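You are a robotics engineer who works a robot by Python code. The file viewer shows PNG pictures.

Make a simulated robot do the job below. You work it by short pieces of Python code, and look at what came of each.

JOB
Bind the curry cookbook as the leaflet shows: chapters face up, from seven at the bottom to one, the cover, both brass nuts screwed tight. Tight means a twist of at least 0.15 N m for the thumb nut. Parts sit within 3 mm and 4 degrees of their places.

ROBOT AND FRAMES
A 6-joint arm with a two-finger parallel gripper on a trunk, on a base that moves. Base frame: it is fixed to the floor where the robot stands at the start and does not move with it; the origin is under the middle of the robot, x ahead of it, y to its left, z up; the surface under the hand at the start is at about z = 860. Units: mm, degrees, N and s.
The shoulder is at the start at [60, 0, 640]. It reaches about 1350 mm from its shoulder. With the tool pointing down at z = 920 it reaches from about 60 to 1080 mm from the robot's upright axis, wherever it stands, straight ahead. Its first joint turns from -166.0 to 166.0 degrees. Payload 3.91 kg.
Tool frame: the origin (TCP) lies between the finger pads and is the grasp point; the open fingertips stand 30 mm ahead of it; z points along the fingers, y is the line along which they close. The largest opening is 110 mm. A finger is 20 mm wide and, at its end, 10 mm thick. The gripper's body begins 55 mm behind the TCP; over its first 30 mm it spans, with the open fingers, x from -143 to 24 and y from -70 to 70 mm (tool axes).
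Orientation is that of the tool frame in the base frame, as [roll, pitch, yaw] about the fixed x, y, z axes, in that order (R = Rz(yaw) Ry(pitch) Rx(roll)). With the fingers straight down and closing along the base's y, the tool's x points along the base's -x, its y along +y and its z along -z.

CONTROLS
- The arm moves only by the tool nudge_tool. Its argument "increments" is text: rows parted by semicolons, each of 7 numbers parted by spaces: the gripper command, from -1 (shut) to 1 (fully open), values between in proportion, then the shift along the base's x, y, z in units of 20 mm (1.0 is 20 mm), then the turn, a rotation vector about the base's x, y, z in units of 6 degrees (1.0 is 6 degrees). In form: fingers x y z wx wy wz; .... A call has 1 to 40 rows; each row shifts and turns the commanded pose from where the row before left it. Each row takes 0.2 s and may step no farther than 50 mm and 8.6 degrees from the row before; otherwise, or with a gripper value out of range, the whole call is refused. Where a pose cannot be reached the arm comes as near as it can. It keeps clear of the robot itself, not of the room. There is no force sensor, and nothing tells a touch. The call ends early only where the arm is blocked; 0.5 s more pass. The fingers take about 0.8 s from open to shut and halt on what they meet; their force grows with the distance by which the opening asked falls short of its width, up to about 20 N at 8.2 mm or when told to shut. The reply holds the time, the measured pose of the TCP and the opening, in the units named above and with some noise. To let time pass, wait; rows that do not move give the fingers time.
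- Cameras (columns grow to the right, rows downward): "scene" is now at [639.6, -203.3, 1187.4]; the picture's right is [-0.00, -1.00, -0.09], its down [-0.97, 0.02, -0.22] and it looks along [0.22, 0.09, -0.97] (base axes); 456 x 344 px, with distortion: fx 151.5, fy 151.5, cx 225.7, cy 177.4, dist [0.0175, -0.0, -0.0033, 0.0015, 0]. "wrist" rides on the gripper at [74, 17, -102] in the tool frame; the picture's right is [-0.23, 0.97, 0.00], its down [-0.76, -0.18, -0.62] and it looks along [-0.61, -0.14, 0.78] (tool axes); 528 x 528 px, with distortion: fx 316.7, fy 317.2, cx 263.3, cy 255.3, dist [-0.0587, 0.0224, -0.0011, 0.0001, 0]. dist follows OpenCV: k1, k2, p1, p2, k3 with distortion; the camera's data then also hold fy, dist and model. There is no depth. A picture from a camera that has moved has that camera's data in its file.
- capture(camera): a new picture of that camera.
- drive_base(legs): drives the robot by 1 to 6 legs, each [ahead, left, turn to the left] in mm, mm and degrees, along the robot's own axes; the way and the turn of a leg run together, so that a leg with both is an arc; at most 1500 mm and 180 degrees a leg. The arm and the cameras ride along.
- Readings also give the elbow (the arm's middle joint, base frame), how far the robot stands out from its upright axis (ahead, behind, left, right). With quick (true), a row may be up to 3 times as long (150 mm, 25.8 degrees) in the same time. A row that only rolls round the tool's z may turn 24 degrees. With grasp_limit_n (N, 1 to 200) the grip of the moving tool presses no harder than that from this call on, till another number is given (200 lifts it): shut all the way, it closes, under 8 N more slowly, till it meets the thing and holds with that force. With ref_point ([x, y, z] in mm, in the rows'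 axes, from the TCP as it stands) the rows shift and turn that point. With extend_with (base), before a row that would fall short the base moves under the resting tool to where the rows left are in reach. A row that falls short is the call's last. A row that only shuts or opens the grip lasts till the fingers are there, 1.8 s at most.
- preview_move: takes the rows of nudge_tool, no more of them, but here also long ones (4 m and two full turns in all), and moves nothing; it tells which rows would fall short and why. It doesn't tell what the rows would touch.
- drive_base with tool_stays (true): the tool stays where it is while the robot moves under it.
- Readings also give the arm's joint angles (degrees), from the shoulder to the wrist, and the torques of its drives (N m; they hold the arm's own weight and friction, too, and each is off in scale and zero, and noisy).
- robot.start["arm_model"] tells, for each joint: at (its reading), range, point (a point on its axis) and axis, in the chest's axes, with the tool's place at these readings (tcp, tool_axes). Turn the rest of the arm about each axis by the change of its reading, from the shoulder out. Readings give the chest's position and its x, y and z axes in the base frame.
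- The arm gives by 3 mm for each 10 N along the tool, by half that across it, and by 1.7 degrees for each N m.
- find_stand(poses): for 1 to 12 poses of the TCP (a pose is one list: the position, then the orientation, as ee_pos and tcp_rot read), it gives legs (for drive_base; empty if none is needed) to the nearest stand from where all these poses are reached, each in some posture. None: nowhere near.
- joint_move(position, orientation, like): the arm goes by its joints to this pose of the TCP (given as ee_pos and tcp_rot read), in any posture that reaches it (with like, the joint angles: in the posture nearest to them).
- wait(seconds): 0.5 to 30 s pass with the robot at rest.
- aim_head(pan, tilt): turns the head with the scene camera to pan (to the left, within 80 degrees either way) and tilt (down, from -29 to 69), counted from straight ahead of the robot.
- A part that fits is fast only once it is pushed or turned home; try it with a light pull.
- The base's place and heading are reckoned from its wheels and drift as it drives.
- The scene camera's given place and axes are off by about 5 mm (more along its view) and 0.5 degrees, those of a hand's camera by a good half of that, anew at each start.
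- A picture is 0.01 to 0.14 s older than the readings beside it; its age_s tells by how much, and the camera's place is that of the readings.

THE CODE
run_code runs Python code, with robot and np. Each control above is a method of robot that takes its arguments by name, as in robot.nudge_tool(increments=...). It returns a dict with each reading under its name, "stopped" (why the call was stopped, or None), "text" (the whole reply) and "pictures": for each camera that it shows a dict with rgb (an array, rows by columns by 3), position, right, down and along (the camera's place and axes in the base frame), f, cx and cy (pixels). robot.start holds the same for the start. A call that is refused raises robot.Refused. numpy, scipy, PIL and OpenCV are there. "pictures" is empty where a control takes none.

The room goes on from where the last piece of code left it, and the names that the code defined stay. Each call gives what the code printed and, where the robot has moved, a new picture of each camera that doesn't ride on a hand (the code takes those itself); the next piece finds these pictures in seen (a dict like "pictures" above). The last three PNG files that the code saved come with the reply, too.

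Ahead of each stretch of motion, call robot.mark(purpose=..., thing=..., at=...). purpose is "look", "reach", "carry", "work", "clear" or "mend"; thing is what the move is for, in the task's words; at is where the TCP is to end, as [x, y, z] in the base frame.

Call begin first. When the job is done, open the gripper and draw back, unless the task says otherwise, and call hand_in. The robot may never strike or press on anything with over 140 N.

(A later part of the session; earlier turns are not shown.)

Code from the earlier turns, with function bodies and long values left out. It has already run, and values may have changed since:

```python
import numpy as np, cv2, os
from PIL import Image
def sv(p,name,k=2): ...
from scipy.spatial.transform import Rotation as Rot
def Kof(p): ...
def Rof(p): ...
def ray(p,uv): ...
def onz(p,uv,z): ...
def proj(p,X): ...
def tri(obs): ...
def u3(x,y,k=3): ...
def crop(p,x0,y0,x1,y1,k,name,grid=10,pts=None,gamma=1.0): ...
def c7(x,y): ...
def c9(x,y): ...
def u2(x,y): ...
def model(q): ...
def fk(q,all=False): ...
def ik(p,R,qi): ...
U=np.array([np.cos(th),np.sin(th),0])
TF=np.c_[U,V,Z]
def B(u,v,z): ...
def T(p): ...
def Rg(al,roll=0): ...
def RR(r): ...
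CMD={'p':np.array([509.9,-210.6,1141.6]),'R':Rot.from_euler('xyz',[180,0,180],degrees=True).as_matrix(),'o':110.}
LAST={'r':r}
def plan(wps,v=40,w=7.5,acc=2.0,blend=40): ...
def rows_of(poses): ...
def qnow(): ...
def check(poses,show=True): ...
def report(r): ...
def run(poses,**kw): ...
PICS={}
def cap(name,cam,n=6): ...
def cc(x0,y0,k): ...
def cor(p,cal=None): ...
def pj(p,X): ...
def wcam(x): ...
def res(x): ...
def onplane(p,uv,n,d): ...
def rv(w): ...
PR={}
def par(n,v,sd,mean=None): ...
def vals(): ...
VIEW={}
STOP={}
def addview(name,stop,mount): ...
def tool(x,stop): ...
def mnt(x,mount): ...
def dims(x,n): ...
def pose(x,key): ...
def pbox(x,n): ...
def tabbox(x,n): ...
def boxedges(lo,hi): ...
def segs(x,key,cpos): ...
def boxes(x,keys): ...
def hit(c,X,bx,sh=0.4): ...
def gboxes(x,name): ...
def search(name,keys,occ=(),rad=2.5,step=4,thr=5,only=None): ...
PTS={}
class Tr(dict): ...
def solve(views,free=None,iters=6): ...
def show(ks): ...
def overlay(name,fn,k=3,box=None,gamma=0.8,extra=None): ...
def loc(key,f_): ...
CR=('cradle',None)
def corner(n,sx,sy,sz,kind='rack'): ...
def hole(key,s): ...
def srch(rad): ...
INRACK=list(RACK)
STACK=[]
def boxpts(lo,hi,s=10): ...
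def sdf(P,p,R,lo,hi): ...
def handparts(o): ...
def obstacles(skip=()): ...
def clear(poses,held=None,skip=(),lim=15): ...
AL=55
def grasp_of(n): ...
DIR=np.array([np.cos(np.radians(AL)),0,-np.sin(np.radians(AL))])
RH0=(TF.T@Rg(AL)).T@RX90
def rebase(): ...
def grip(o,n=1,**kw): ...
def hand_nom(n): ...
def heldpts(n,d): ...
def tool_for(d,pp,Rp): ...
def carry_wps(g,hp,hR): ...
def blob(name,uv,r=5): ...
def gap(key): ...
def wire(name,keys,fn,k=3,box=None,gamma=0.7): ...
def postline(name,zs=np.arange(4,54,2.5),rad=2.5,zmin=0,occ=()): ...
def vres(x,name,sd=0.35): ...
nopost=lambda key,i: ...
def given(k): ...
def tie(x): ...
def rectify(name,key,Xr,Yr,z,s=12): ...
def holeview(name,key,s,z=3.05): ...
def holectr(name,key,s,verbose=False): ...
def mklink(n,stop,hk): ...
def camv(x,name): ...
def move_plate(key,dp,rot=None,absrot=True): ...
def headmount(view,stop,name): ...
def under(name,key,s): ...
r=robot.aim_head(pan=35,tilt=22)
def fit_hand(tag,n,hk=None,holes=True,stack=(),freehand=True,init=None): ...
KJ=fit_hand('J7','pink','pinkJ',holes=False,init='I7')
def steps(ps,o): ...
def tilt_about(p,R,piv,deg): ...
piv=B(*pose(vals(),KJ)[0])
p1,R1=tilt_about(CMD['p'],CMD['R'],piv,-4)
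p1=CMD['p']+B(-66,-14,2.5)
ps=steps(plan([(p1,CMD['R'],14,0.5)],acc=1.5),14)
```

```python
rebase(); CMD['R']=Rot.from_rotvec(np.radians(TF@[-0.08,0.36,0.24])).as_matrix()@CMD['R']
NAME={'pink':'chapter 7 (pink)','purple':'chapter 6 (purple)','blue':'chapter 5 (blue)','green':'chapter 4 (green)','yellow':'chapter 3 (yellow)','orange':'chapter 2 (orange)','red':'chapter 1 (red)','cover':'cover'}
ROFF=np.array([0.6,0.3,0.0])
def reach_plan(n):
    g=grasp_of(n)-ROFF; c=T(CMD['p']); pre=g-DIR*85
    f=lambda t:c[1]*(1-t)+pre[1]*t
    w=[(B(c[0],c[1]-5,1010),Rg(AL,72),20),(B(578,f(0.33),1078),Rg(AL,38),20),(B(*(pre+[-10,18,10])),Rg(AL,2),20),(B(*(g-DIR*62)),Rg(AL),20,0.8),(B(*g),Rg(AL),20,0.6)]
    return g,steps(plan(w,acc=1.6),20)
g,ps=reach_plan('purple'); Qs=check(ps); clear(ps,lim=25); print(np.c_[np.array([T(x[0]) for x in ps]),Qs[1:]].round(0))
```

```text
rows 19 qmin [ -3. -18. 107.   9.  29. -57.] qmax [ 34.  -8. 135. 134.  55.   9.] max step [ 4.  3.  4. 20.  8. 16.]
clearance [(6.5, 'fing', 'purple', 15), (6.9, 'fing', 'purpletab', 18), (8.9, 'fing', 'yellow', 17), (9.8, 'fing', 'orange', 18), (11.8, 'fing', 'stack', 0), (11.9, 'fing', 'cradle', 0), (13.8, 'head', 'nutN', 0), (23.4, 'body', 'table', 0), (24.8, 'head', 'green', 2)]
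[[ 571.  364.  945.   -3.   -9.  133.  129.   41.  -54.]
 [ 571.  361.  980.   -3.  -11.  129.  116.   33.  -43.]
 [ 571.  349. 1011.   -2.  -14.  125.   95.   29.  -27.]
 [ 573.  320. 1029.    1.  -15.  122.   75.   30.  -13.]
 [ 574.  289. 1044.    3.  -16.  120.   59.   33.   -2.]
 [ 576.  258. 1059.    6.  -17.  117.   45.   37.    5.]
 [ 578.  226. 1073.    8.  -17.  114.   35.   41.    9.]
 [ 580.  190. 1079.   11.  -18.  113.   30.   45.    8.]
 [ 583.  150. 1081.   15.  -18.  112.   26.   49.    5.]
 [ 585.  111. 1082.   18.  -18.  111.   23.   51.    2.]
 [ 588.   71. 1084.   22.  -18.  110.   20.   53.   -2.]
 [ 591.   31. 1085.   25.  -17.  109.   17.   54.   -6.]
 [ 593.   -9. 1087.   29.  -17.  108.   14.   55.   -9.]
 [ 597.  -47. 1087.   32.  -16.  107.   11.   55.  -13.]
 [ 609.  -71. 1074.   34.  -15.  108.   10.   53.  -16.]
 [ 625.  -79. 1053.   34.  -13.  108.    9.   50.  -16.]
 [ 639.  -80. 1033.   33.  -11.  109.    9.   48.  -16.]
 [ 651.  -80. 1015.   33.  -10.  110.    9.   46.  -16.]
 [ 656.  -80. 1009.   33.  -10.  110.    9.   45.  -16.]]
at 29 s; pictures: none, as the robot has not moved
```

```python
def reach_plan(n):
    g=grasp_of(n)-ROFF; c=T(CMD['p']); pre=g-DIR*95
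    f=lambda t:c[1]*(1-t)+pre[1]*t
    w=[(B(c[0],c[1]-5,max(1010,c[2]+50)),Rg(AL,72),20),(B(578,f(0.35),1078),Rg(AL,38),20),(B(*(pre+[0,4,0])),Rg(AL),20),(B(*(g-DIR*65)),Rg(AL),20,0.7),(B(*g),Rg(AL),20,0.6)]
    return g,steps(plan(w,acc=1.6),20)
def do_reach(n):
    g,ps=reach_plan(n); check(ps); clear(ps,lim=18)
    robot.mark(purpose='reach',thing=NAME[n],at=B(*g).round(0).tolist())
    run(ps)
    tag='G'+n; cap(tag+'w','wrist',4); addview(tag+'w',tag,'w'); keys=[('rack',k) for k in INRACK]
    for rad in (4,2,1.5):
        search(tag+'w',keys,rad=rad); c=solve([tag+'w'],free=lambda k:k=='stop_'+tag,iters=4)
    x=vals(); p,R=tool(x,tag); print('cost',round(c),'tool - grasp point',(p-grasp_of(n)).round(2)); show(['stop_'+tag]); overlay(tag+'w','a.png',k=2,box=(0,0,528,360))
do_reach('purple')
```

```text
rows 20 qmin [ -3. -18. 107.   9.  29. -57.] qmax [ 34.  -8. 135. 134.  55.   7.] max step [ 4.  3.  4. 19.  7. 15.]
clearance [(6.6, 'fing', 'purple', 19), (6.9, 'fing', 'purpletab', 19), (8.9, 'fing', 'yellow', 18), (9.8, 'fing', 'orange', 19), (11.4, 'fing', 'cradle', 0), (11.5, 'fing', 'stack', 0), (13.1, 'head', 'nutN', 0)]
t 33.5 stopped None tcp(uvz) [ 655.   -79.1 1009.4] err [-0.5  0.5  0.2] [ 0.  -0.2  0.1] open 20.6 q [33.2, -10.0, 0.0, 110.4, 9.9, 45.3, -17.0] tq [0.1, -17.16, -1.52, -20.93, 0.31, -0.73, 0.05]
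cost 88 tool - grasp point [-0.64 -0.48 -0.61]
stop_Gpurple [ 0.49 -0.71 -0.86  0.15 -0.26  0.04] +- [0.05 0.02 0.03 0.02 0.05 0.03]
at 34 s; pictures: scene, a.png
```

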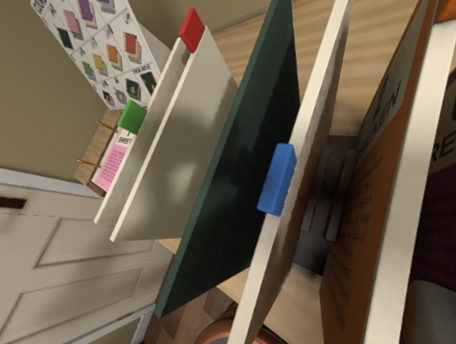

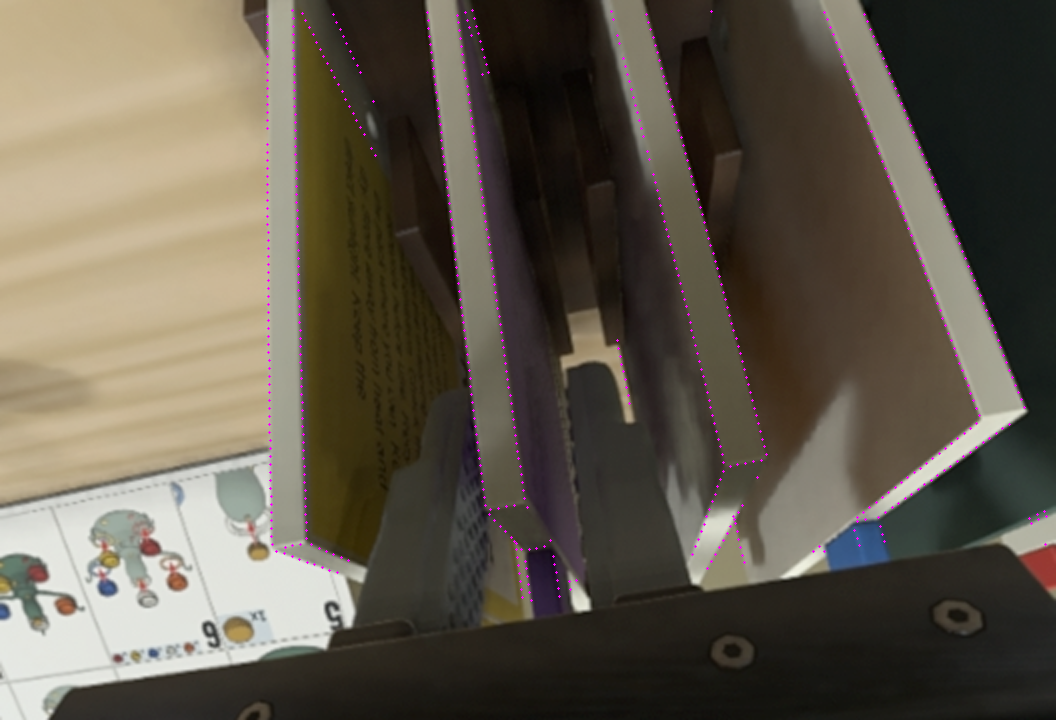

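```python
def from_rack(n,stop):
    x=vals(); p,R=tool(x,stop); pp,Rp=pose(x,('rack',n)); return np.r_[R.T@(pp-p),np.degrees(Rot.from_matrix(RH0.T@R.T@Rp).as_rotvec())]
DH=PR['hand_pink'][0]-from_rack('pink','G7'); print('DH',DH)
BIAS=np.array([0.0,0.5,0.])
def to_reading(pb,Rb,stop):
    d=PR['stop_'+stop][0]; return pb-TF@d[:3],TF@rv(d[3:]).T@TF.T@Rb
def target(d,h,stop,rot=(0,0,0),off=(0,0)):
    pc,Rc=pose(vals(),CR); return to_reading(*tool_for(d,pc+Rc@np.array([off[0],off[1],h])+BIAS,Rc@rv(rot)),stop)
def do_grip(n):
    grip(0); tag='Q'+n; cap(tag+'w','wrist',4); addview(tag+'w',tag,'w'); PR['stop_'+tag][0]=PR['stop_G'+n][0].copy()
    keys=[('rack',k) for k in INRACK]
    for rad in (2.5,1.5):
        search(tag+'w',keys,rad=rad); c=solve([tag+'w'],free=lambda k:k=='stop_'+tag,iters=4)
    d=from_rack(n,tag); print('cost',round(c),'from rack',d); d=d+DH; d[[1,3,4]]=PR['hand_pink'][0][[1,3,4]]
    par('hand_'+n,d,[.6,.5,.6,.7,.7,.2]); return d
def carry_wps(g,hp,hR,n):
    h=T(hp); left=[PR['rack_'+k][0][1] for k in INRACK if k!=n and PR['rack_'+k][0][1]>g[1]+5]
    if left:
        return [(B(g[0],g[1],g[2]+70),Rg(AL),0,0.8),(B(g[0],g[1],1202),Rg(AL),0),(B(645,max(g[1]+120,205),1180),Rg(AL,32),0),(B(h[0],h[1]-12,1085),Rg(AL,78),0),(hp+[0,0,30],hR,0),(hp,hR,0,0.5)]
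    return [(B(g[0],g[1],g[2]+70),Rg(AL),0,0.8),(B(g[0],g[1]+5,1110),Rg(AL),0),(B(648,250,1135),Rg(AL,35),0),(B(h[0],h[1]-12,1070),Rg(AL,78),0),(hp+[0,0,30],hR,0),(hp,hR,0,0.5)]
def do_carry(n,d,stop,go=True,h=70):
    hp,hR=target(d,h,stop); ps=steps(plan(carry_wps(T(CMD['p']),hp,hR,n),acc=2),0); check(ps); clear(ps,held=heldpts(n,d),skip=[n],lim=16)
    if not go: return
    robot.mark(purpose='carry',thing=NAME[n],at=hp.round(0).tolist())
    run(ps); INRACK.remove(n); tag='H'+n; cap(tag+'s','scene',8); cap(tag+'w','wrist',6); return tag
par('book_pink',np.r_[PR['cradle'][0][:3]+[0,0,3],PR['cradle'][0][3:]],[.7,.7,.3,.2,.2,.5])
def SK(): return [('book',k) for k in STACK]
d=do_grip('purple'); do_carry('purple',d,'I7',go=False)
```

```text
DH [ 0.92 -0.69 -0.19 -0.46  0.49  0.31]
t 34.5 stopped None tcp(uvz) [ 655.5  -80.6 1008.8] err [-0.  -1.  -0.4] [ 0.08 -0.2   0.16] open 5.6 q [33.3, -9.9, 0.0, 110.4, 10.0, 45.4, -17.1] tq [0.27, -16.87, -1.78, -21.38, 0.33, -0.71, -0.04]
cost 87 from rack [ 14.12   0.22 140.43  -0.24   0.23   0.48]
rows 25 qmin [ -1. -11.  90.   8.  33. -52.] qmax [ 33.  -3. 126. 132.  65.  14.] max step [ 3.  2.  4. 17.  5. 13.]
clearance [(0.7, 'held', 'rib61', 0), (1.9, 'held', 'rib6-1', 0), (3.7, 'held', 'rack', 0), (9.5, 'body', 'cradle', 24), (9.9, 'held', 'post-1', 24), (10.0, 'held', 'post1', 24), (13.9, 'held', 'table', 0), (14.0, 'body', 'stack', 24), (15.9, 'fing', 'yellow', 0)]
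at 35 s; pictures: scene
```

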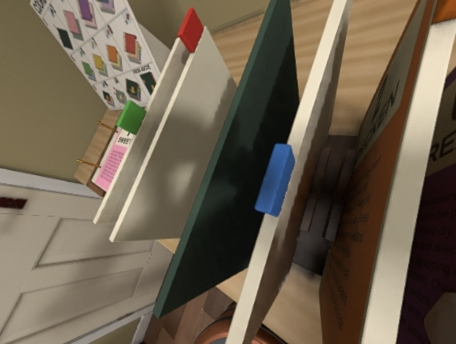

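```python
tag=do_carry('purple',d,'I7')
K=fit_hand(tag,'purple',stack=SK(),init='I7')
overlay(tag+'s','a.png',k=4,box=(330,60,456,344)); overlay(tag+'w','b.png',k=3,box=(0,0,330,340))
```

```text
rows 25 qmin [ -1. -11.  90.   8.  33. -52.] qmax [ 33.  -3. 126. 132.  65.  14.] max step [ 3.  2.  4. 17.  5. 13.]
clearance [(0.7, 'held', 'rib61', 0), (1.9, 'held', 'rib6-1', 0), (3.7, 'held', 'rack', 0), (9.5, 'body', 'cradle', 24), (9.9, 'held', 'post-1', 24), (10.0, 'held', 'post1', 24), (13.9, 'held', 'table', 0), (14.0, 'body', 'stack', 24), (15.9, 'fing', 'yellow', 0)]
t 39.9 stopped None tcp(uvz) [637.8 379.5 974.6] err [ 1.4 -0.   0.8] [-0.26 -0.29 -0.2 ] open 5.8 q [-1.4, -3.4, 0.0, 126.3, 132.0, 44.5, -51.9] tq [-0.18, -23.63, -1.12, -19.55, 0.61, 1.39, -0.1]
Hpurples -1 [378.06 270.27] len 8.1 model 8.3 contrast 95.0 off [-0.04 -0.09]
Hpurples 1 [401.01 157.68] len 7.5 model 7.7 contrast 64.0 off [-0.1  -0.42]
cost 139 post px [(7, np.float64(0.16)), (8, np.float64(-0.11))]
stop_Hpurple [-0.77  1.44  0.22 -0.18  0.12  0.17] +- [0.11 0.1  0.11 0.04 0.05 0.04]
hand_purple [ 14.42   0.3  141.19   0.08   0.2    0.76] +- [0.14 0.07 0.2  0.04 0.04 0.09]
holes minus posts N [ 1.82  1.54 70.04] F [ 1.82  1.49 70.25] rot [-0.22 -0.11 -0.02]
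at 40 s; pictures: scene, a.png, b.png
```

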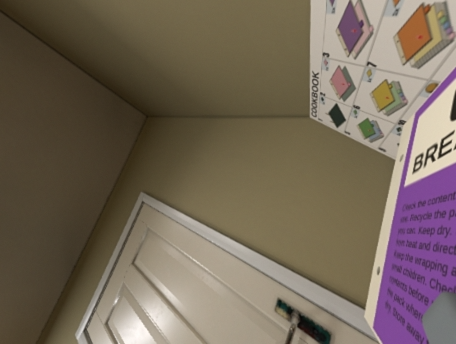

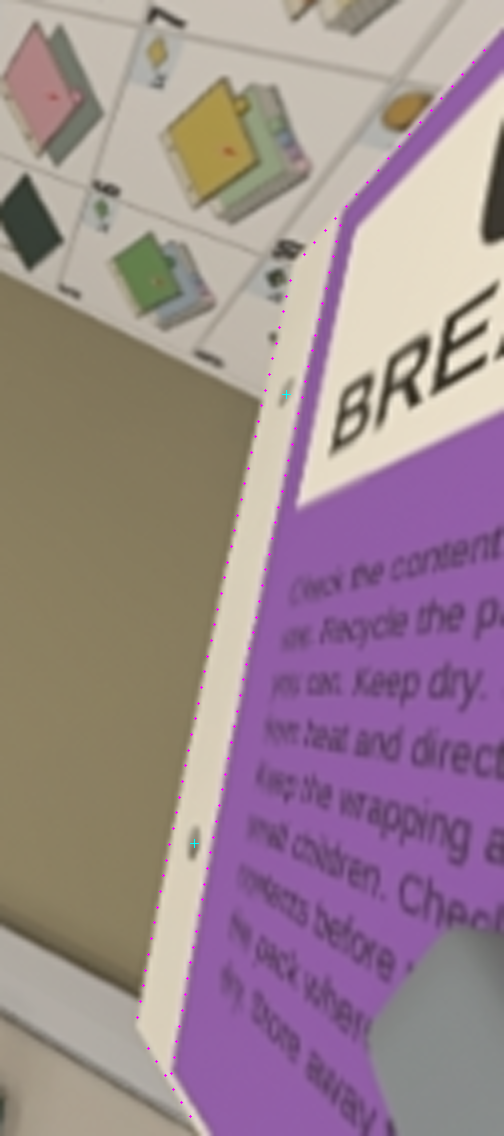

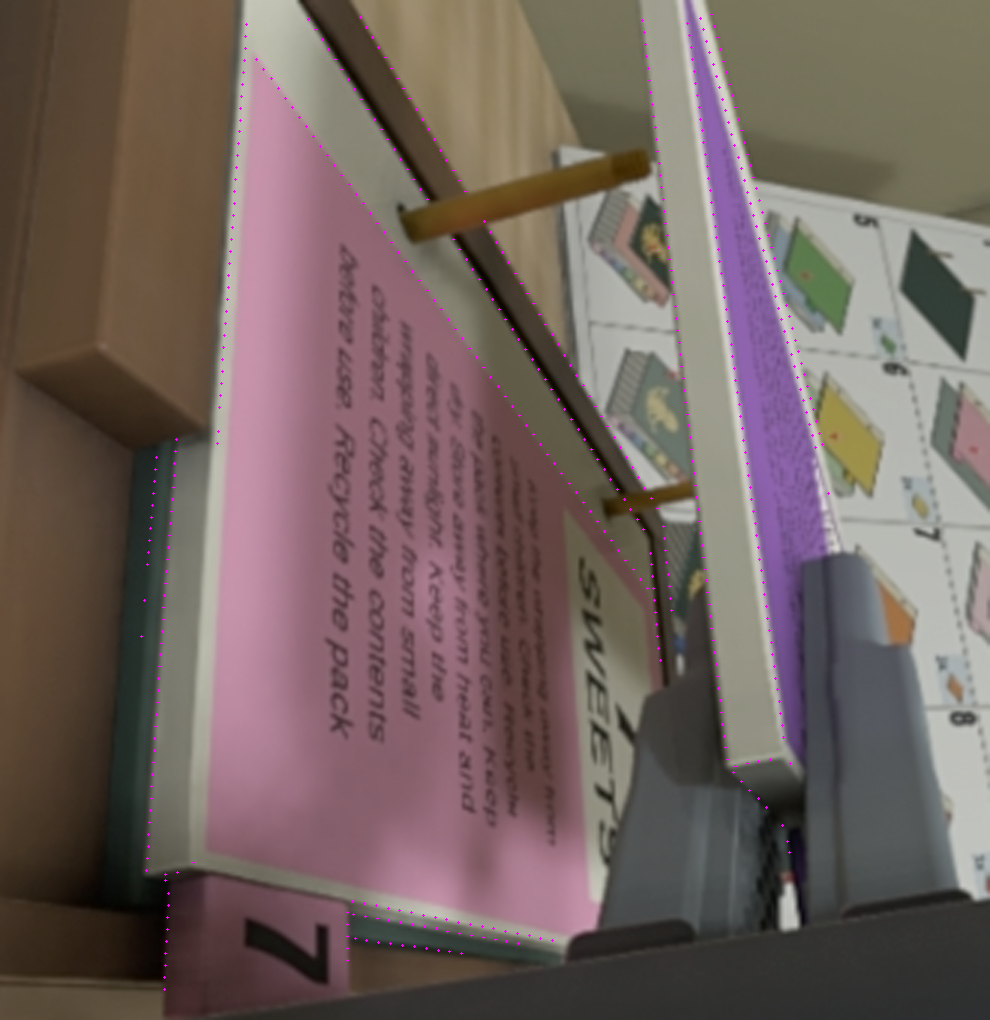

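```python
def fit_hand(tag,n,hk=None,holes=True,stack=(),freehand=True,init=None):
    hk=hk or n; new=tag not in STOP; addview(tag+'s',tag,'h'); addview(tag+'w',tag,'w'); key=('hand',n,tag,hk)
    if init is not None:
        m=np.array([-0.6,0.75,0.3,-0.02,0.05,0.04]); PR['stop_'+tag]=[m.copy(),m.copy(),np.array([.45,.45,.45,.12,.1,.1])]
    zmin=6*len(stack)+3
    for rad in (2.5,1.5,1.5):
        search(tag+'s',[key],rad=rad); search(tag+'w',[key,CR]+list(stack),rad=rad,only=nopost); postline(tag+'w',occ=[key]+list(stack),zmin=zmin,zs=np.arange(4,55,1.5))
        if holes: PTS[tag+'s']=[(hole(key,s),holectr(tag+'s',key,s),0.15) for s in (-1,1)]
        c=solve([tag+'s',tag+'w'],free=lambda k:k=='stop_'+tag or k.startswith('book_') or (freehand and k=='hand_'+hk),iters=4)
    if holes: [holectr(tag+'s',key,s,True) for s in (-1,1)]
    o=postline(tag+'w',occ=[key]+list(stack),zmin=zmin,zs=np.arange(4,55,1.5))
    print('cost',round(c),'post px',[(len([a for a in o if a[0]==s]),float(np.median([a[5] for a in o if a[0]==s] or [np.nan]).round(2))) for s in (-1,1)]); show(['stop_'+tag,'hand_'+hk])
    for k in stack: print(k[1],(PR['book_'+k[1]][0]-PR['cradle'][0]).round(2),end=' ')
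    print(); gap(key); return key
K=fit_hand('Hpurple','purple',stack=SK(),init=True)
```

```text
Hpurples -1 [378.06 270.27] len 8.1 model 8.3 contrast 95.0 off [-0.02 -0.08]
Hpurples 1 [401.01 157.68] len 7.5 model 7.7 contrast 64.0 off [-0.1  -0.34]
cost 112 post px [(7, 0.06), (14, -0.06)]
stop_Hpurple [-1.15  1.15 -0.09 -0.08  0.08  0.13] +- [0.11 0.11 0.16 0.06 0.05 0.04]
hand_purple [ 14.4    0.31 141.17   0.08   0.2    0.75] +- [0.14 0.07 0.2  0.04 0.04 0.09]
pink [-0.55 -0.82  3.16 -0.13  0.01 -0.33] 
holes minus posts N [ 1.51  1.22 69.97] F [ 1.51  1.1  70.27] rot [-0.12 -0.16 -0.06]
at 40 s; pictures: none, as the robot has not moved
```

```python
EERR=np.array([-0.1,0.4,0.])
def do_thread(n,K,tag,hend=50.5,tilt=0.,off=(0,0)):
    d=PR['hand_'+K[3]][0]; x=vals(); h0=(pose(x,K)[0]-pose(x,CR)[0])[2]; t=dims(x,n)[2]
    eR=Rot.from_matrix(STOP[K[2]][1]@(TF.T@CMD['R']).T).as_rotvec()*[0.3,0.3,1]; C=Rot.from_rotvec(-TF@eR).as_matrix()
    def tg(h,tl):
        p,R=target(d,h,K[2],rot=(tl,0,0),off=off); return p-B(*EERR),C@R
    top=56.4+t/2; hs=[max(top+4,h0-5)]+list(np.linspace(top+2,hend,max(3,int(np.ceil((top+2-hend)/3))+1)))
    ps=[(*tg(h,tilt),0) for h in hs]; print('first step',T(ps[0][0]-CMD['p']))
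    robot.mark(purpose='carry',thing=NAME[n],at=ps[-1][0].round(0).tolist())
    run(ps); cap(tag+'s','scene',6); cap(tag+'w','wrist',4)
    a=cv2.resize(PICS[tag+'s']['rgb'][100:344,340:456],None,fx=4,fy=4,interpolation=cv2.INTER_CUBIC); b=cv2.resize(PICS[tag+'w']['rgb'][0:325,100:330],(690,976),interpolation=cv2.INTER_CUBIC)
    Image.fromarray(np.hstack([a,b])).save('a.png')
do_thread('purple',K,'Jpurple')
```

```text
first step [ 0.11 -1.21 -4.21]
t 41.4 stopped None tcp(uvz) [635.4 378.9 954.4] err [-1.2  0.6 -0.5] [-0.28 -0.19 -0.17] open 5.8 q [-1.3, -2.4, 0.0, 127.6, 133.4, 46.1, -54.0] tq [0.76, -24.39, -1.52, -19.47, 0.86, 1.32, -0.11]
at 41 s; pictures: scene, a.png
```

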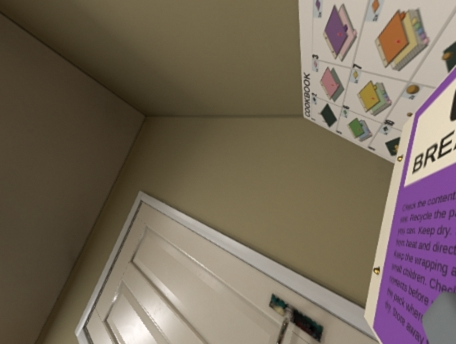

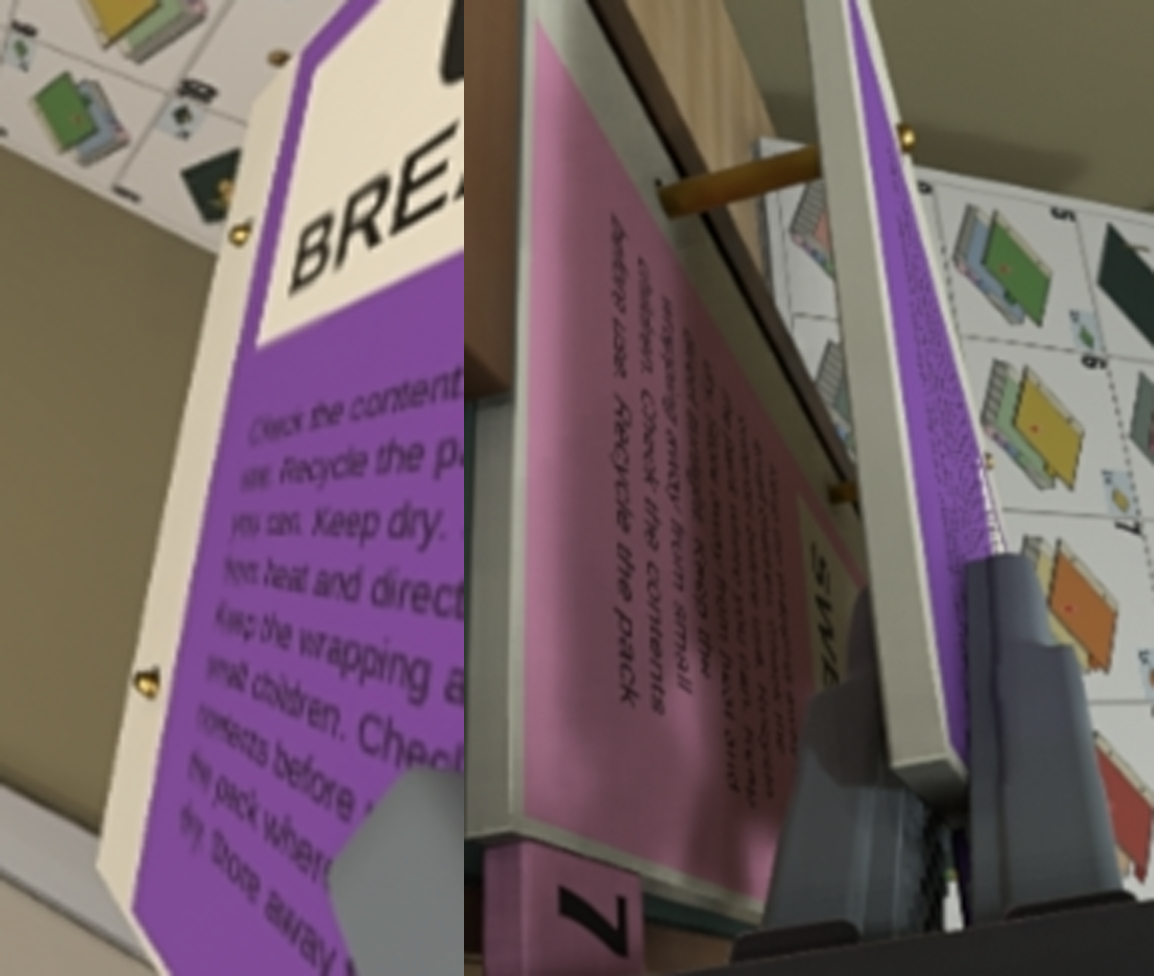

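```python
EERR=np.array([-0.5,0.4,0.])
def do_lay(n,tilt=-4,dz=24.5,o1=9.5,o2=14):
    x=vals(); pc=pose(x,CR)[0]; d=PR['hand_'+n][0]; piv=CMD['p']+CMD['R']@d[:3]
    p1,R1=tilt_about(CMD['p'],CMD['R'],piv,tilt); p1=p1+B(0,-0.5,0); p1[2]=pc[2]+6*len(STACK)+dz
    ps=steps(plan([(p1,R1,o1,0.25)],acc=1.5),o1); ps[0]=(ps[0][0],ps[0][1],0); clear(ps,lim=8)
    robot.mark(purpose='carry',thing=NAME[n],at=p1.round(0).tolist()); run(ps)
    cap('K'+n+'w','wrist',3); cap('K'+n+'s','scene',3)
def do_out(n,o2=14):
    p1=CMD['p']+B(-66,-14,2.5); ps=steps(plan([(p1,CMD['R'],o2,0.5)],acc=1.5),o2); clear(ps,lim=8)
    robot.mark(purpose='clear',thing=NAME[n],at=p1.round(0).tolist()); run(ps); STACK.append(n)
    par('book_'+n,np.r_[PR['cradle'][0][:3]+[0,0,6*len(STACK)-3],PR['cradle'][0][3:]],[.7,.7,.3,.2,.2,.5])
    cap('C'+n+'w','wrist',3); cap('C'+n+'s','scene',3)
    sv(np.hstack([PICS['K'+n+'w']['rgb'][:330,80:380],PICS['C'+n+'w']['rgb'][:330,80:380]]),'a.png',2)
do_lay('purple'); do_out('purple')
```

```text
clearance [(5.0, 'body', 'cradle', 0), (6.0, 'fing', 'stack', 3)]
t 42.8 stopped None tcp(uvz) [635.  377.8 935.4] err [-1.6 -0.3  0.1] [ 0.02  0.14 -0.24] open 10.2 q [-1.3, -1.9, 0.0, 128.2, 131.6, 44.3, -55.4] tq [0.05, -24.41, -1.74, -19.32, 0.65, 1.34, -0.08]
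clearance [(3.9, 'fing', 'stack', 0)]
t 44.3 stopped None tcp(uvz) [570.2 364.9 937.8] err [-0.3  0.8 -0. ] [ 0.04 -0.   -0.34] open 14.3 q [-3.0, -8.3, 0.0, 134.3, 133.3, 43.0, -56.3] tq [0.15, -17.23, -1.62, -18.78, 0.66, 1.07, -0.14]
at 44 s; pictures: scene, a.png
```

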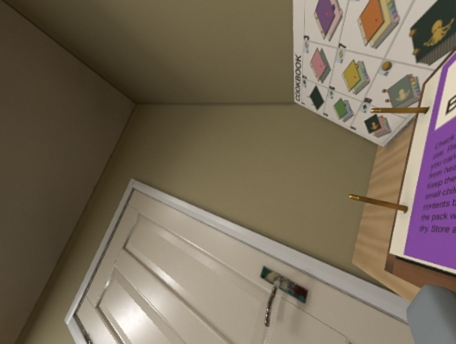

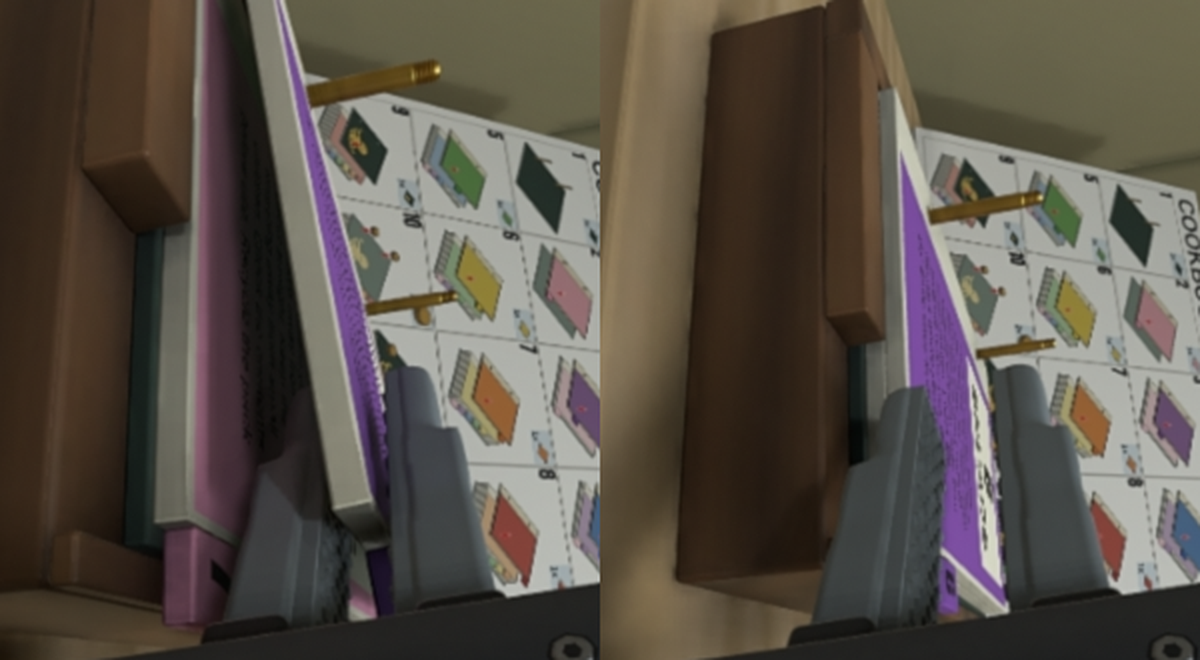

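```python
def fetch(n,h=70):
    do_reach(n); x=vals(); e=tool(x,'G'+n)[0]-grasp_of(n)
    assert np.abs(e).max()<3 and not LAST['r']['stopped'], e
    d=do_grip(n); assert 3<LAST['r']['opening']<7.5
    tag=do_carry(n,d,'Hpurple',h=h); assert not LAST['r']['stopped']
    K=fit_hand(tag,n,stack=SK(),init=True)
    overlay(tag+'s','a.png',k=4,box=(330,60,456,344)); overlay(tag+'w','b.png',k=3,box=(0,0,330,340)); return K
K=fetch('blue')
```

```text
rows 18 qmin [ -3. -17. 108.   3.  29. -56.] qmax [ 25.  -8. 134. 133.  54.  11.] max step [ 3.  2.  4. 20.  7. 16.]
clearance [(6.6, 'fing', 'blue', 15), (9.0, 'fing', 'orange', 16), (10.3, 'fing', 'cover', 17), (11.3, 'fing', 'stack', 0), (16.8, 'fing', 'cradle', 0)]
t 48.5 stopped None tcp(uvz) [ 654.    -7.9 1008.9] err [-1.4 -0.3 -0.4] [-0.08 -0.2   0.14] open 20.2 q [24.8, -10.9, 0.0, 111.2, 3.0, 44.6, -5.2] tq [-0.38, -15.64, -1.6, -20.67, 0.11, -0.84, 0.02]
cost 82 tool - grasp point [-0.6  -0.36 -1.22]
stop_Gblue [ 1.44  0.25 -0.8   0.13  0.02  0.02] +- [0.07 0.03 0.03 0.02 0.04 0.02]
t 49.0 stopped None tcp(uvz) [ 655.1   -9.  1009.1] err [-0.4 -1.4 -0.2] [-0.16 -0.2   0.08] open 5.8 q [24.7, -10.9, 0.0, 111.2, 2.8, 44.6, -5.0] tq [-0.72, -16.56, -1.84, -20.73, 0.17, -0.96, 0.07]
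cost 94 from rack [ 13.11   0.08 140.89  -0.05   0.34   0.18]
rows 23 qmin [ -1. -11.  90.   2.  33. -51.] qmax [ 25.  -3. 126. 132.  64.  14.] max step [ 3.  2.  4. 17.  5. 13.]
clearance [(0.7, 'held', 'rib41', 0), (1.9, 'held', 'rib4-1', 0), (4.5, 'held', 'rack', 0), (10.0, 'body', 'cradle', 22), (10.7, 'held', 'post-1', 22), (10.9, 'held', 'post1', 22), (13.9, 'body', 'stack', 22), (14.8, 'held', 'table', 0)]
t 54.2 stopped None tcp(uvz) [636.6 379.3 974.9] err [-0.3  0.3  0.7] [-0.17 -0.29 -0.32] open 5.8 q [-1.4, -3.3, 0.0, 126.2, 132.1, 44.5, -51.7] tq [0.83, -23.47, -0.44, -20.15, 0.81, 1.54, -0.09]
Hblues -1 [378.06 269.38] len 8.0 model 8.2 contrast 93.0 off [-0.06 -0.07]
Hblues 1 [401.04 157.12] len 7.2 model 7.7 contrast 74.0 off [-0.16 -0.14]
cost 112 post px [(9, -0.11), (12, 0.09)]
stop_Hblue [ 0.68  1.03 -0.01 -0.03  0.14  0.22] +- [0.12 0.21 0.2  0.07 0.07 0.06]
hand_blue [ 13.81   0.36 141.64   0.05   0.16   0.57] +- [0.12 0.07 0.2  0.04 0.04 0.08]
pink [-0.42 -0.9   3.2  -0.04  0.   -0.46] purple [ 1.14 -0.42  8.94  0.25  0.14 -0.19] 
holes minus posts N [ 2.72  1.08 70.95] F [ 2.71  0.79 71.28] rot [ 0.12 -0.17 -0.15]
at 54 s; pictures: scene, a.png, b.png
```

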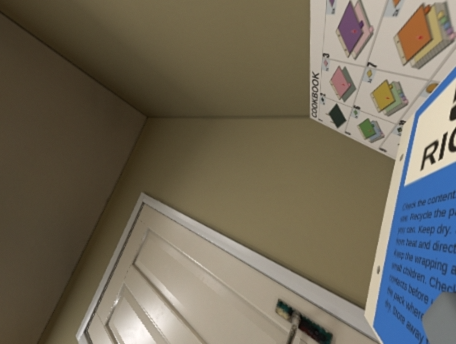

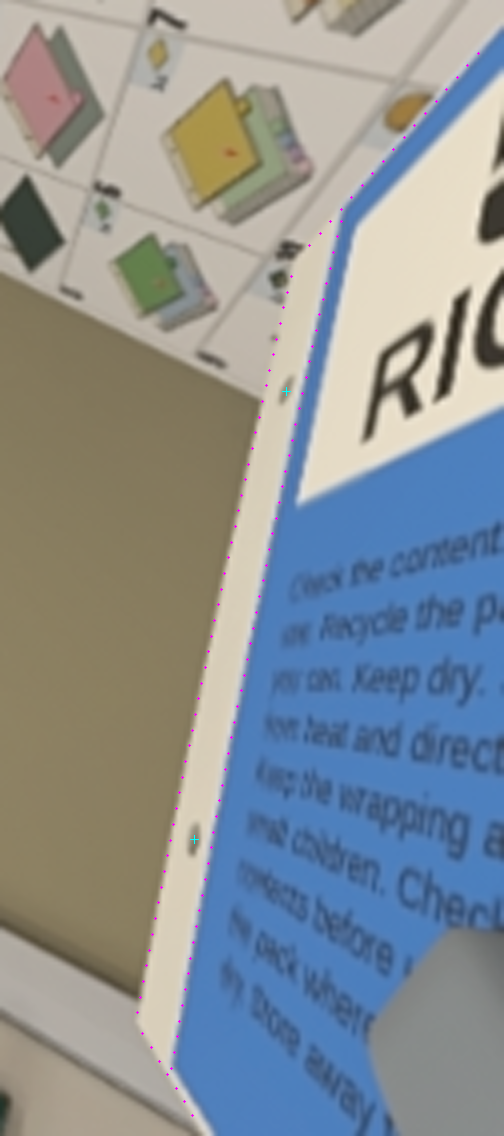

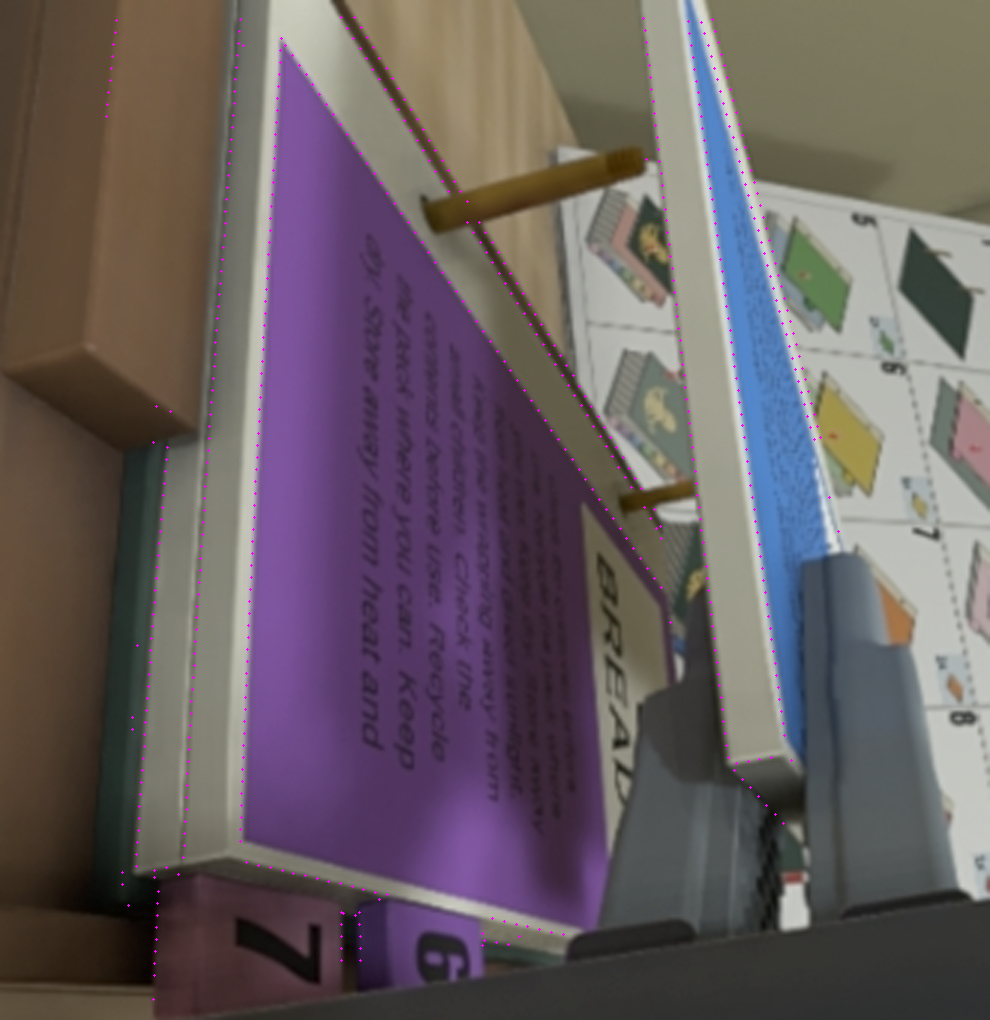

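```python
x=vals()
for k in ['L1w2','P7w','G7w0','G7w','Gpurplew','Qpurplew','Gbluew','Qbluew','H7w','H7w2','I7w','J7w','Hpurplew','Hbluew']:
    c=camv(x,k); p=PICS[k]; Rg_=TF.T@Rof(p).T
    print(k,'fit-given',(c['position']-T(p['position'])).round(2),np.degrees(Rot.from_matrix(Rof(c).T@Rg_.T).as_rotvec()).round(2),'given in tool',given(k)[0].round(2),'stop',PR['stop_'+VIEW[k][0]][0].round(2))
A_,B_=PICS['Hpurplew']['img'].mean(2),PICS['Hbluew']['img'].mean(2)
def shift(A_,B_,box):
    x0,y0,x1,y1=box; M=np.eye(2,3,dtype=np.float32); M[0,2]=x0; M[1,2]=y0
    cc_,M=cv2.findTransformECC(A_[y0:y1,x0:x1].astype(np.float32),B_.astype(np.float32),M,cv2.MOTION_TRANSLATION,(3,100,1e-6),None,3); return np.array([M[0,2]-x0,M[1,2]-y0]).round(2),round(cc_,3)
for nm,box in [('leaflet',(290,80,380,180)),('leaflet2',(320,190,385,285)),('leaflet3',(186,80,218,160)),('fence corner',(8,100,55,140)),('post tip',(195,46,214,64))]: print(nm,shift(A_,B_,box))
```

```text
L1w2 fit-given [-0.55 -1.05 -1.83] [ 0.16 -0.29  0.17] given in tool [  73.95   18.35 -105.25] stop [-0.06  0.42  0.72  0.1  -0.18 -0.01]
P7w fit-given [-0.66 -0.53 -1.49] [ 0.06 -0.1   0.32] given in tool [  72.05   17.74 -102.89] stop [ 0.71  0.22 -0.51  0.16  0.09 -0.  ]
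G7w0 fit-given [-1.55  0.24 -1.85] [ 0.16 -0.17  0.24] given in tool [  71.19   17.03 -102.47] stop [ 0.77 -0.   -0.56  0.09  0.03 -0.11]
G7w fit-given [-0.94  0.19 -0.03] [-0.18  0.14  0.24] given in tool [  72.29   17.76 -102.32] stop [ 0.52  0.63  0.39 -0.02  0.1  -0.09]
Gpurplew fit-given [-0.73 -0.85 -3.23] [-0.   -0.27  0.29] given in tool [  72.     17.05 -103.66] stop [ 0.49 -0.71 -0.86  0.15 -0.26  0.04]
Qpurplew fit-given [-0.43 -0.46 -2.29] [-0.03 -0.31  0.21] given in tool [  72.57   17.85 -103.42] stop [ 0.37  0.28 -0.61  0.14 -0.18 -0.05]
Gbluew fit-given [-1.17 -1.02 -2.12] [-0.07 -0.21  0.28] given in tool [  70.96   18.23 -102.35] stop [ 1.44  0.25 -0.8   0.13  0.02  0.02]
Qbluew fit-given [-0.64 -1.9  -2.21] [ 0.02 -0.14  0.33] given in tool [  72.22   19.52 -103.63] stop [ 0.26  1.09 -0.58  0.25  0.01  0.19]
H7w fit-given [-1.9   1.13 -1.35] [-0.07 -0.18 -0.05] given in tool [  72.58   18.81 -102.9 ] stop [-1.01  0.5   0.3   0.03  0.04  0.13]
H7w2 fit-given [-1.95  1.48 -1.59] [-0.11 -0.23 -0.09] given in tool [  72.44   18.91 -102.87] stop [-0.9   0.7   0.19 -0.04 -0.    0.1 ]
I7w fit-given [-4.18  0.44 -1.63] [ 0.05 -0.17 -0.08] given in tool [  70.94   19.18 -100.02] stop [-0.18  0.78  0.4   0.05  0.05 -0.05]
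J7w fit-given [-2.79  1.9  -2.24] [-0.08 -0.22 -0.1 ] given in tool [  71.4    20.   -101.98] stop [-0.33  0.86  0.36 -0.13  0.1  -0.05]
Hpurplew fit-given [-1.04  1.49 -0.14] [-0.23 -0.12  0.04] given in tool [  73.56   17.37 -103.19] stop [-1.15  1.15 -0.09 -0.08  0.08  0.13]
Hbluew fit-given [-1.49 -0.56 -0.29] [-0.06 -0.26  0.17] given in tool [  72.66   17.68 -100.4 ] stop [ 0.68  1.03 -0.01 -0.03  0.14  0.22]
leaflet (array([-0.34, -0.39], dtype=float32), 0.997)
leaflet2 (array([ 0.03, -0.23], dtype=float32), 0.998)
leaflet3 (array([-0.61,  0.07], dtype=float32), 0.964)
fence corner (array([-3.86,  0.22], dtype=float32), 0.999)
post tip (array([-2.51, -0.63], dtype=float32), 0.988)
at 54 s; pictures: none, as the robot has not moved
```

```python
def use_cmd(tag):
    c=PICS[tag+'w']['cmd']; STOP[tag]=(T(c['p']),TF.T@c['R'])
HM=np.array([0.2,1.1,0.6,-0.15,-0.1,-0.1])
def fit_hand(tag,n,hk=None,holes=True,stack=(),freehand=True,sd=(.6,.6,.6,.2,.2,.15)):
    hk=hk or n; addview(tag+'s',tag,'h'); addview(tag+'w',tag,'w'); key=('hand',n,tag,hk); use_cmd(tag)
    PR['stop_'+tag]=[HM.copy(),HM.copy(),np.array(sd)]
    zmin=6*len(stack)+3; zs=np.arange(4,55.5,1.0)
    for rad in (2.5,1.5,1.5):
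        search(tag+'s',[key],rad=rad); search(tag+'w',[key,CR]+list(stack),rad=rad,only=nopost); postline(tag+'w',occ=[key]+list(stack),zmin=zmin,zs=zs)
        if holes: PTS[tag+'s']=[(hole(key,s),holectr(tag+'s',key,s),0.15) for s in (-1,1)]
        c=solve([tag+'s',tag+'w'],free=lambda k:k=='stop_'+tag or k.startswith('book_') or (freehand and k=='hand_'+hk),iters=4)
    if holes: [holectr(tag+'s',key,s,True) for s in (-1,1)]
    o=postline(tag+'w',occ=[key]+list(stack),zmin=zmin,zs=zs)
    print(tag,'cost',round(c),'post px',[(len([a for a in o if a[0]==s]),float(np.median([a[5] for a in o if a[0]==s] or [np.nan]).round(2))) for s in (-1,1)]); show(['stop_'+tag,'hand_'+hk])
    for k in stack: print(k[1],(PR['book_'+k[1]][0]-PR['cradle'][0]).round(2),end=' ')
    print(); gap(key); return key
fit_hand('Hpurple','purple',stack=SK()[:1])
par('hand_purpleJ',PR['hand_purple'][0],[.4,.3,.4,1,1,.3]); fit_hand('Jpurple','purple','purpleJ',holes=False,stack=SK()[:1])
fit_hand('J7','pink','pinkJ',holes=False)
K=fit_hand('Hblue','blue',stack=SK())
for t in ['H7w','I7w','J7w']: print(t,T(PICS[t]['cmd']['p']))
wire('Hbluew',[CR],'a.png',k=4,box=(0,0,260,340))
```

```text
Hpurples -1 [378.06 270.27] len 8.1 model 8.3 contrast 95.0 off [-0.02 -0.08]
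Hpurples 1 [401.01 157.68] len 7.5 model 7.7 contrast 64.0 off [-0.1  -0.34]
Hpurple cost 109 post px [(14, 0.02), (22, -0.05)]
stop_Hpurple [ 0.15  1.07  0.32 -0.19 -0.22 -0.09] +- [0.12 0.11 0.19 0.07 0.06 0.05]
hand_purple [ 14.4    0.31 141.17   0.08   0.2    0.75] +- [0.14 0.07 0.2  0.04 0.04 0.09]
pink [-0.52 -0.81  3.05  0.    0.   -0.4 ] 
holes minus posts N [ 1.47  1.15 69.85] F [ 1.47  0.97 70.17] rot [ 0.03 -0.17 -0.09]
Jpurple cost 85 post px [(7, 0.04), (2, 0.06)]
stop_Jpurple [-0.32  1.64  0.4  -0.29 -0.18  0.02] +- [0.19 0.12 0.16 0.07 0.09 0.08]
hand_purpleJ [ 14.66   0.34 141.2    0.09   0.19   0.85] +- [0.2  0.07 0.24 0.05 0.04 0.11]
pink [-0.62  0.1   2.89  0.27  0.03 -0.17] 
holes minus posts N [ 0.54  0.65 50.8 ] F [ 0.53  1.01 51.15] rot [-0.12 -0.18  0.19]
J7 cost 83 post px [(8, 0.06), (1, 0.07)]
stop_J7 [ 0.51  1.69  1.1  -0.25  0.07 -0.14] +- [0.19 0.09 0.17 0.07 0.08 0.06]
hand_pinkJ [ 14.63   0.27 140.69  -0.06   0.14   0.38] +- [0.19 0.07 0.21 0.04 0.05 0.1 ]

holes minus posts N [ 0.47  1.14 50.77] F [ 0.47  0.72 50.82] rot [ 0.32 -0.02 -0.22]
Hblues -1 [378.06 269.38] len 8.0 model 8.2 contrast 93.0 off [-0.06 -0.07]
Hblues 1 [401.04 157.12] len 7.2 model 7.7 contrast 74.0 off [-0.15 -0.14]
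Hblue cost 112 post px [(13, 0.0), (18, 0.02)]
stop_Hblue [ 0.48  1.09  0.7  -0.18 -0.05 -0.01] +- [0.11 0.22 0.23 0.07 0.09 0.06]
hand_blue [ 13.81   0.36 141.63   0.05   0.16   0.57] +- [0.12 0.07 0.2  0.04 0.04 0.08]
pink [-0.69 -0.91  2.98 -0.21 -0.09 -0.32] purple [ 1.03 -0.56  8.96  0.25  0.2  -0.15] 
holes minus posts N [ 2.65  0.9  71.02] F [ 2.65  0.77 71.16] rot [ 0.14 -0.07 -0.07]
H7w [636.24 378.75 985.43]
I7w [637.52 378.9  967.11]
J7w [636.04 378.76 953.1 ]
at 54 s; pictures: a.png
```

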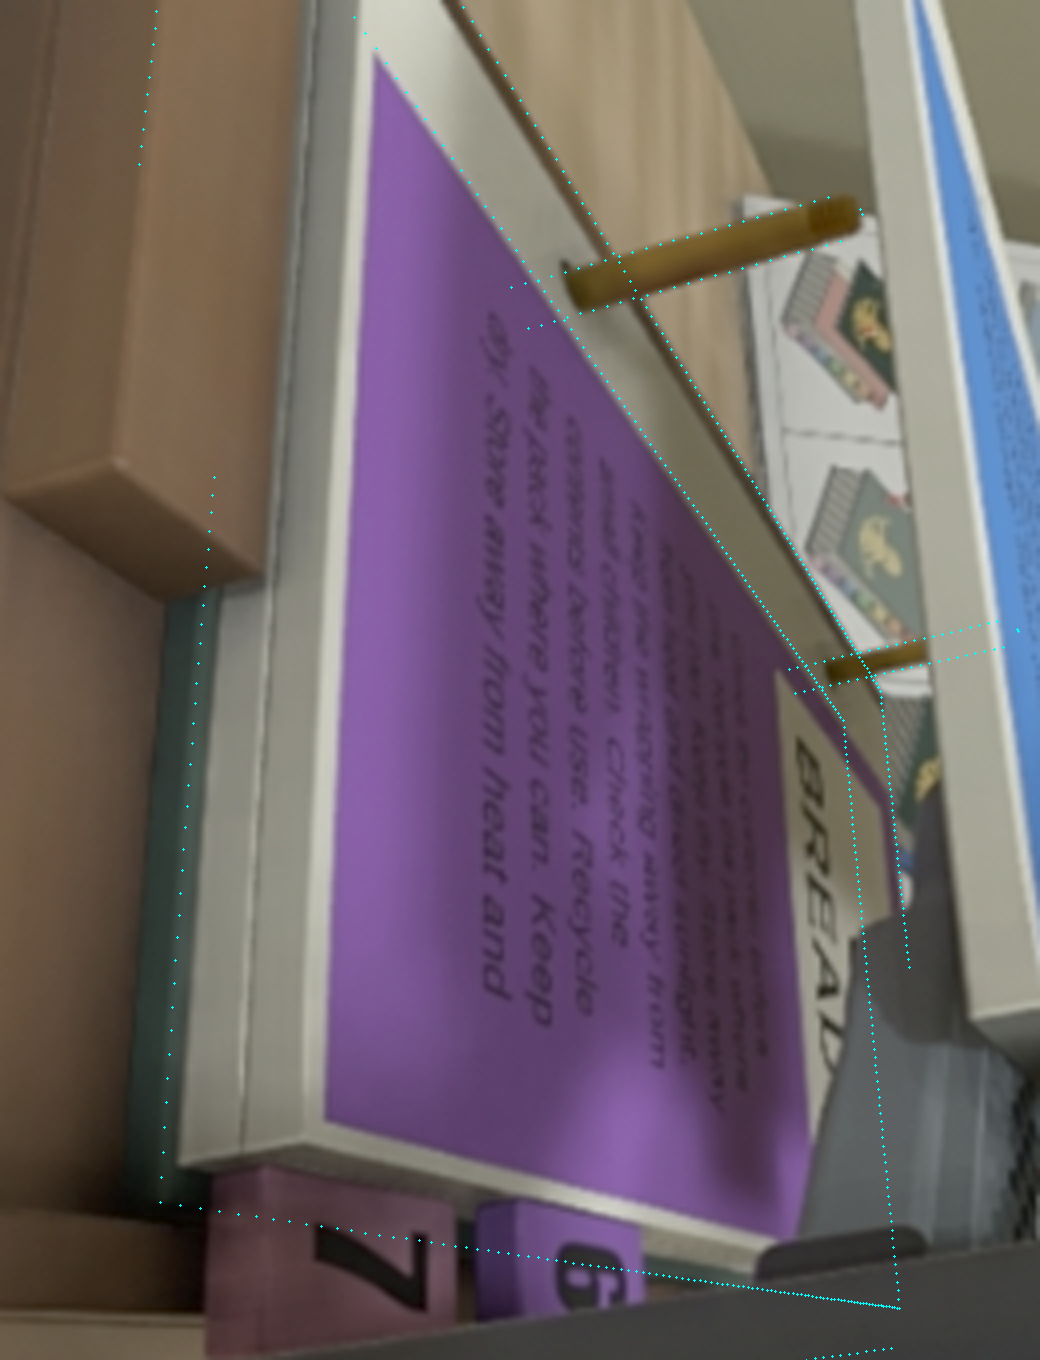

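```python
BIAS=np.array([0.3,0.9,0.]); EERR=np.zeros(3); DH=np.array([0.6,0,0.6,0,0,0.32])
do_thread('blue',K,'Jblue',hend=51)
par('hand_blueJ',PR['hand_blue'][0],[.4,.3,.4,1,1,.3]); fit_hand('Jblue','blue','blueJ',holes=False,stack=SK())
```

```text
first step [-2.22 -0.08 -4.61]
t 55.7 stopped None tcp(uvz) [633.3 378.7 955.6] err [-1.4 -0.2  1.1] [-0.03 -0.37 -0.39] open 5.8 q [-1.4, -2.6, 0.0, 127.8, 133.8, 46.1, -54.1] tq [-0.33, -24.28, -1.5, -19.97, 0.76, 1.55, -0.19]
Jblue cost 97 post px [(5, -0.08), (0, nan)]
stop_Jblue [ 0.45  1.11  0.67 -0.06 -0.25 -0.12] +- [0.26 0.17 0.2  0.1  0.13 0.11]
hand_blueJ [ 14.05   0.34 141.71   0.06   0.16   0.68] +- [0.2  0.07 0.24 0.05 0.04 0.11]
pink [-0.09 -0.07  3.05  0.02  0.02 -0.07] purple [ 1.3   0.26  8.92  0.    0.15 -0.09] 
holes minus posts N [ 0.34  0.95 51.25] F [ 0.34  0.94 51.62] rot [ 0.12 -0.19 -0.  ]
at 56 s; pictures: scene, a.png
```

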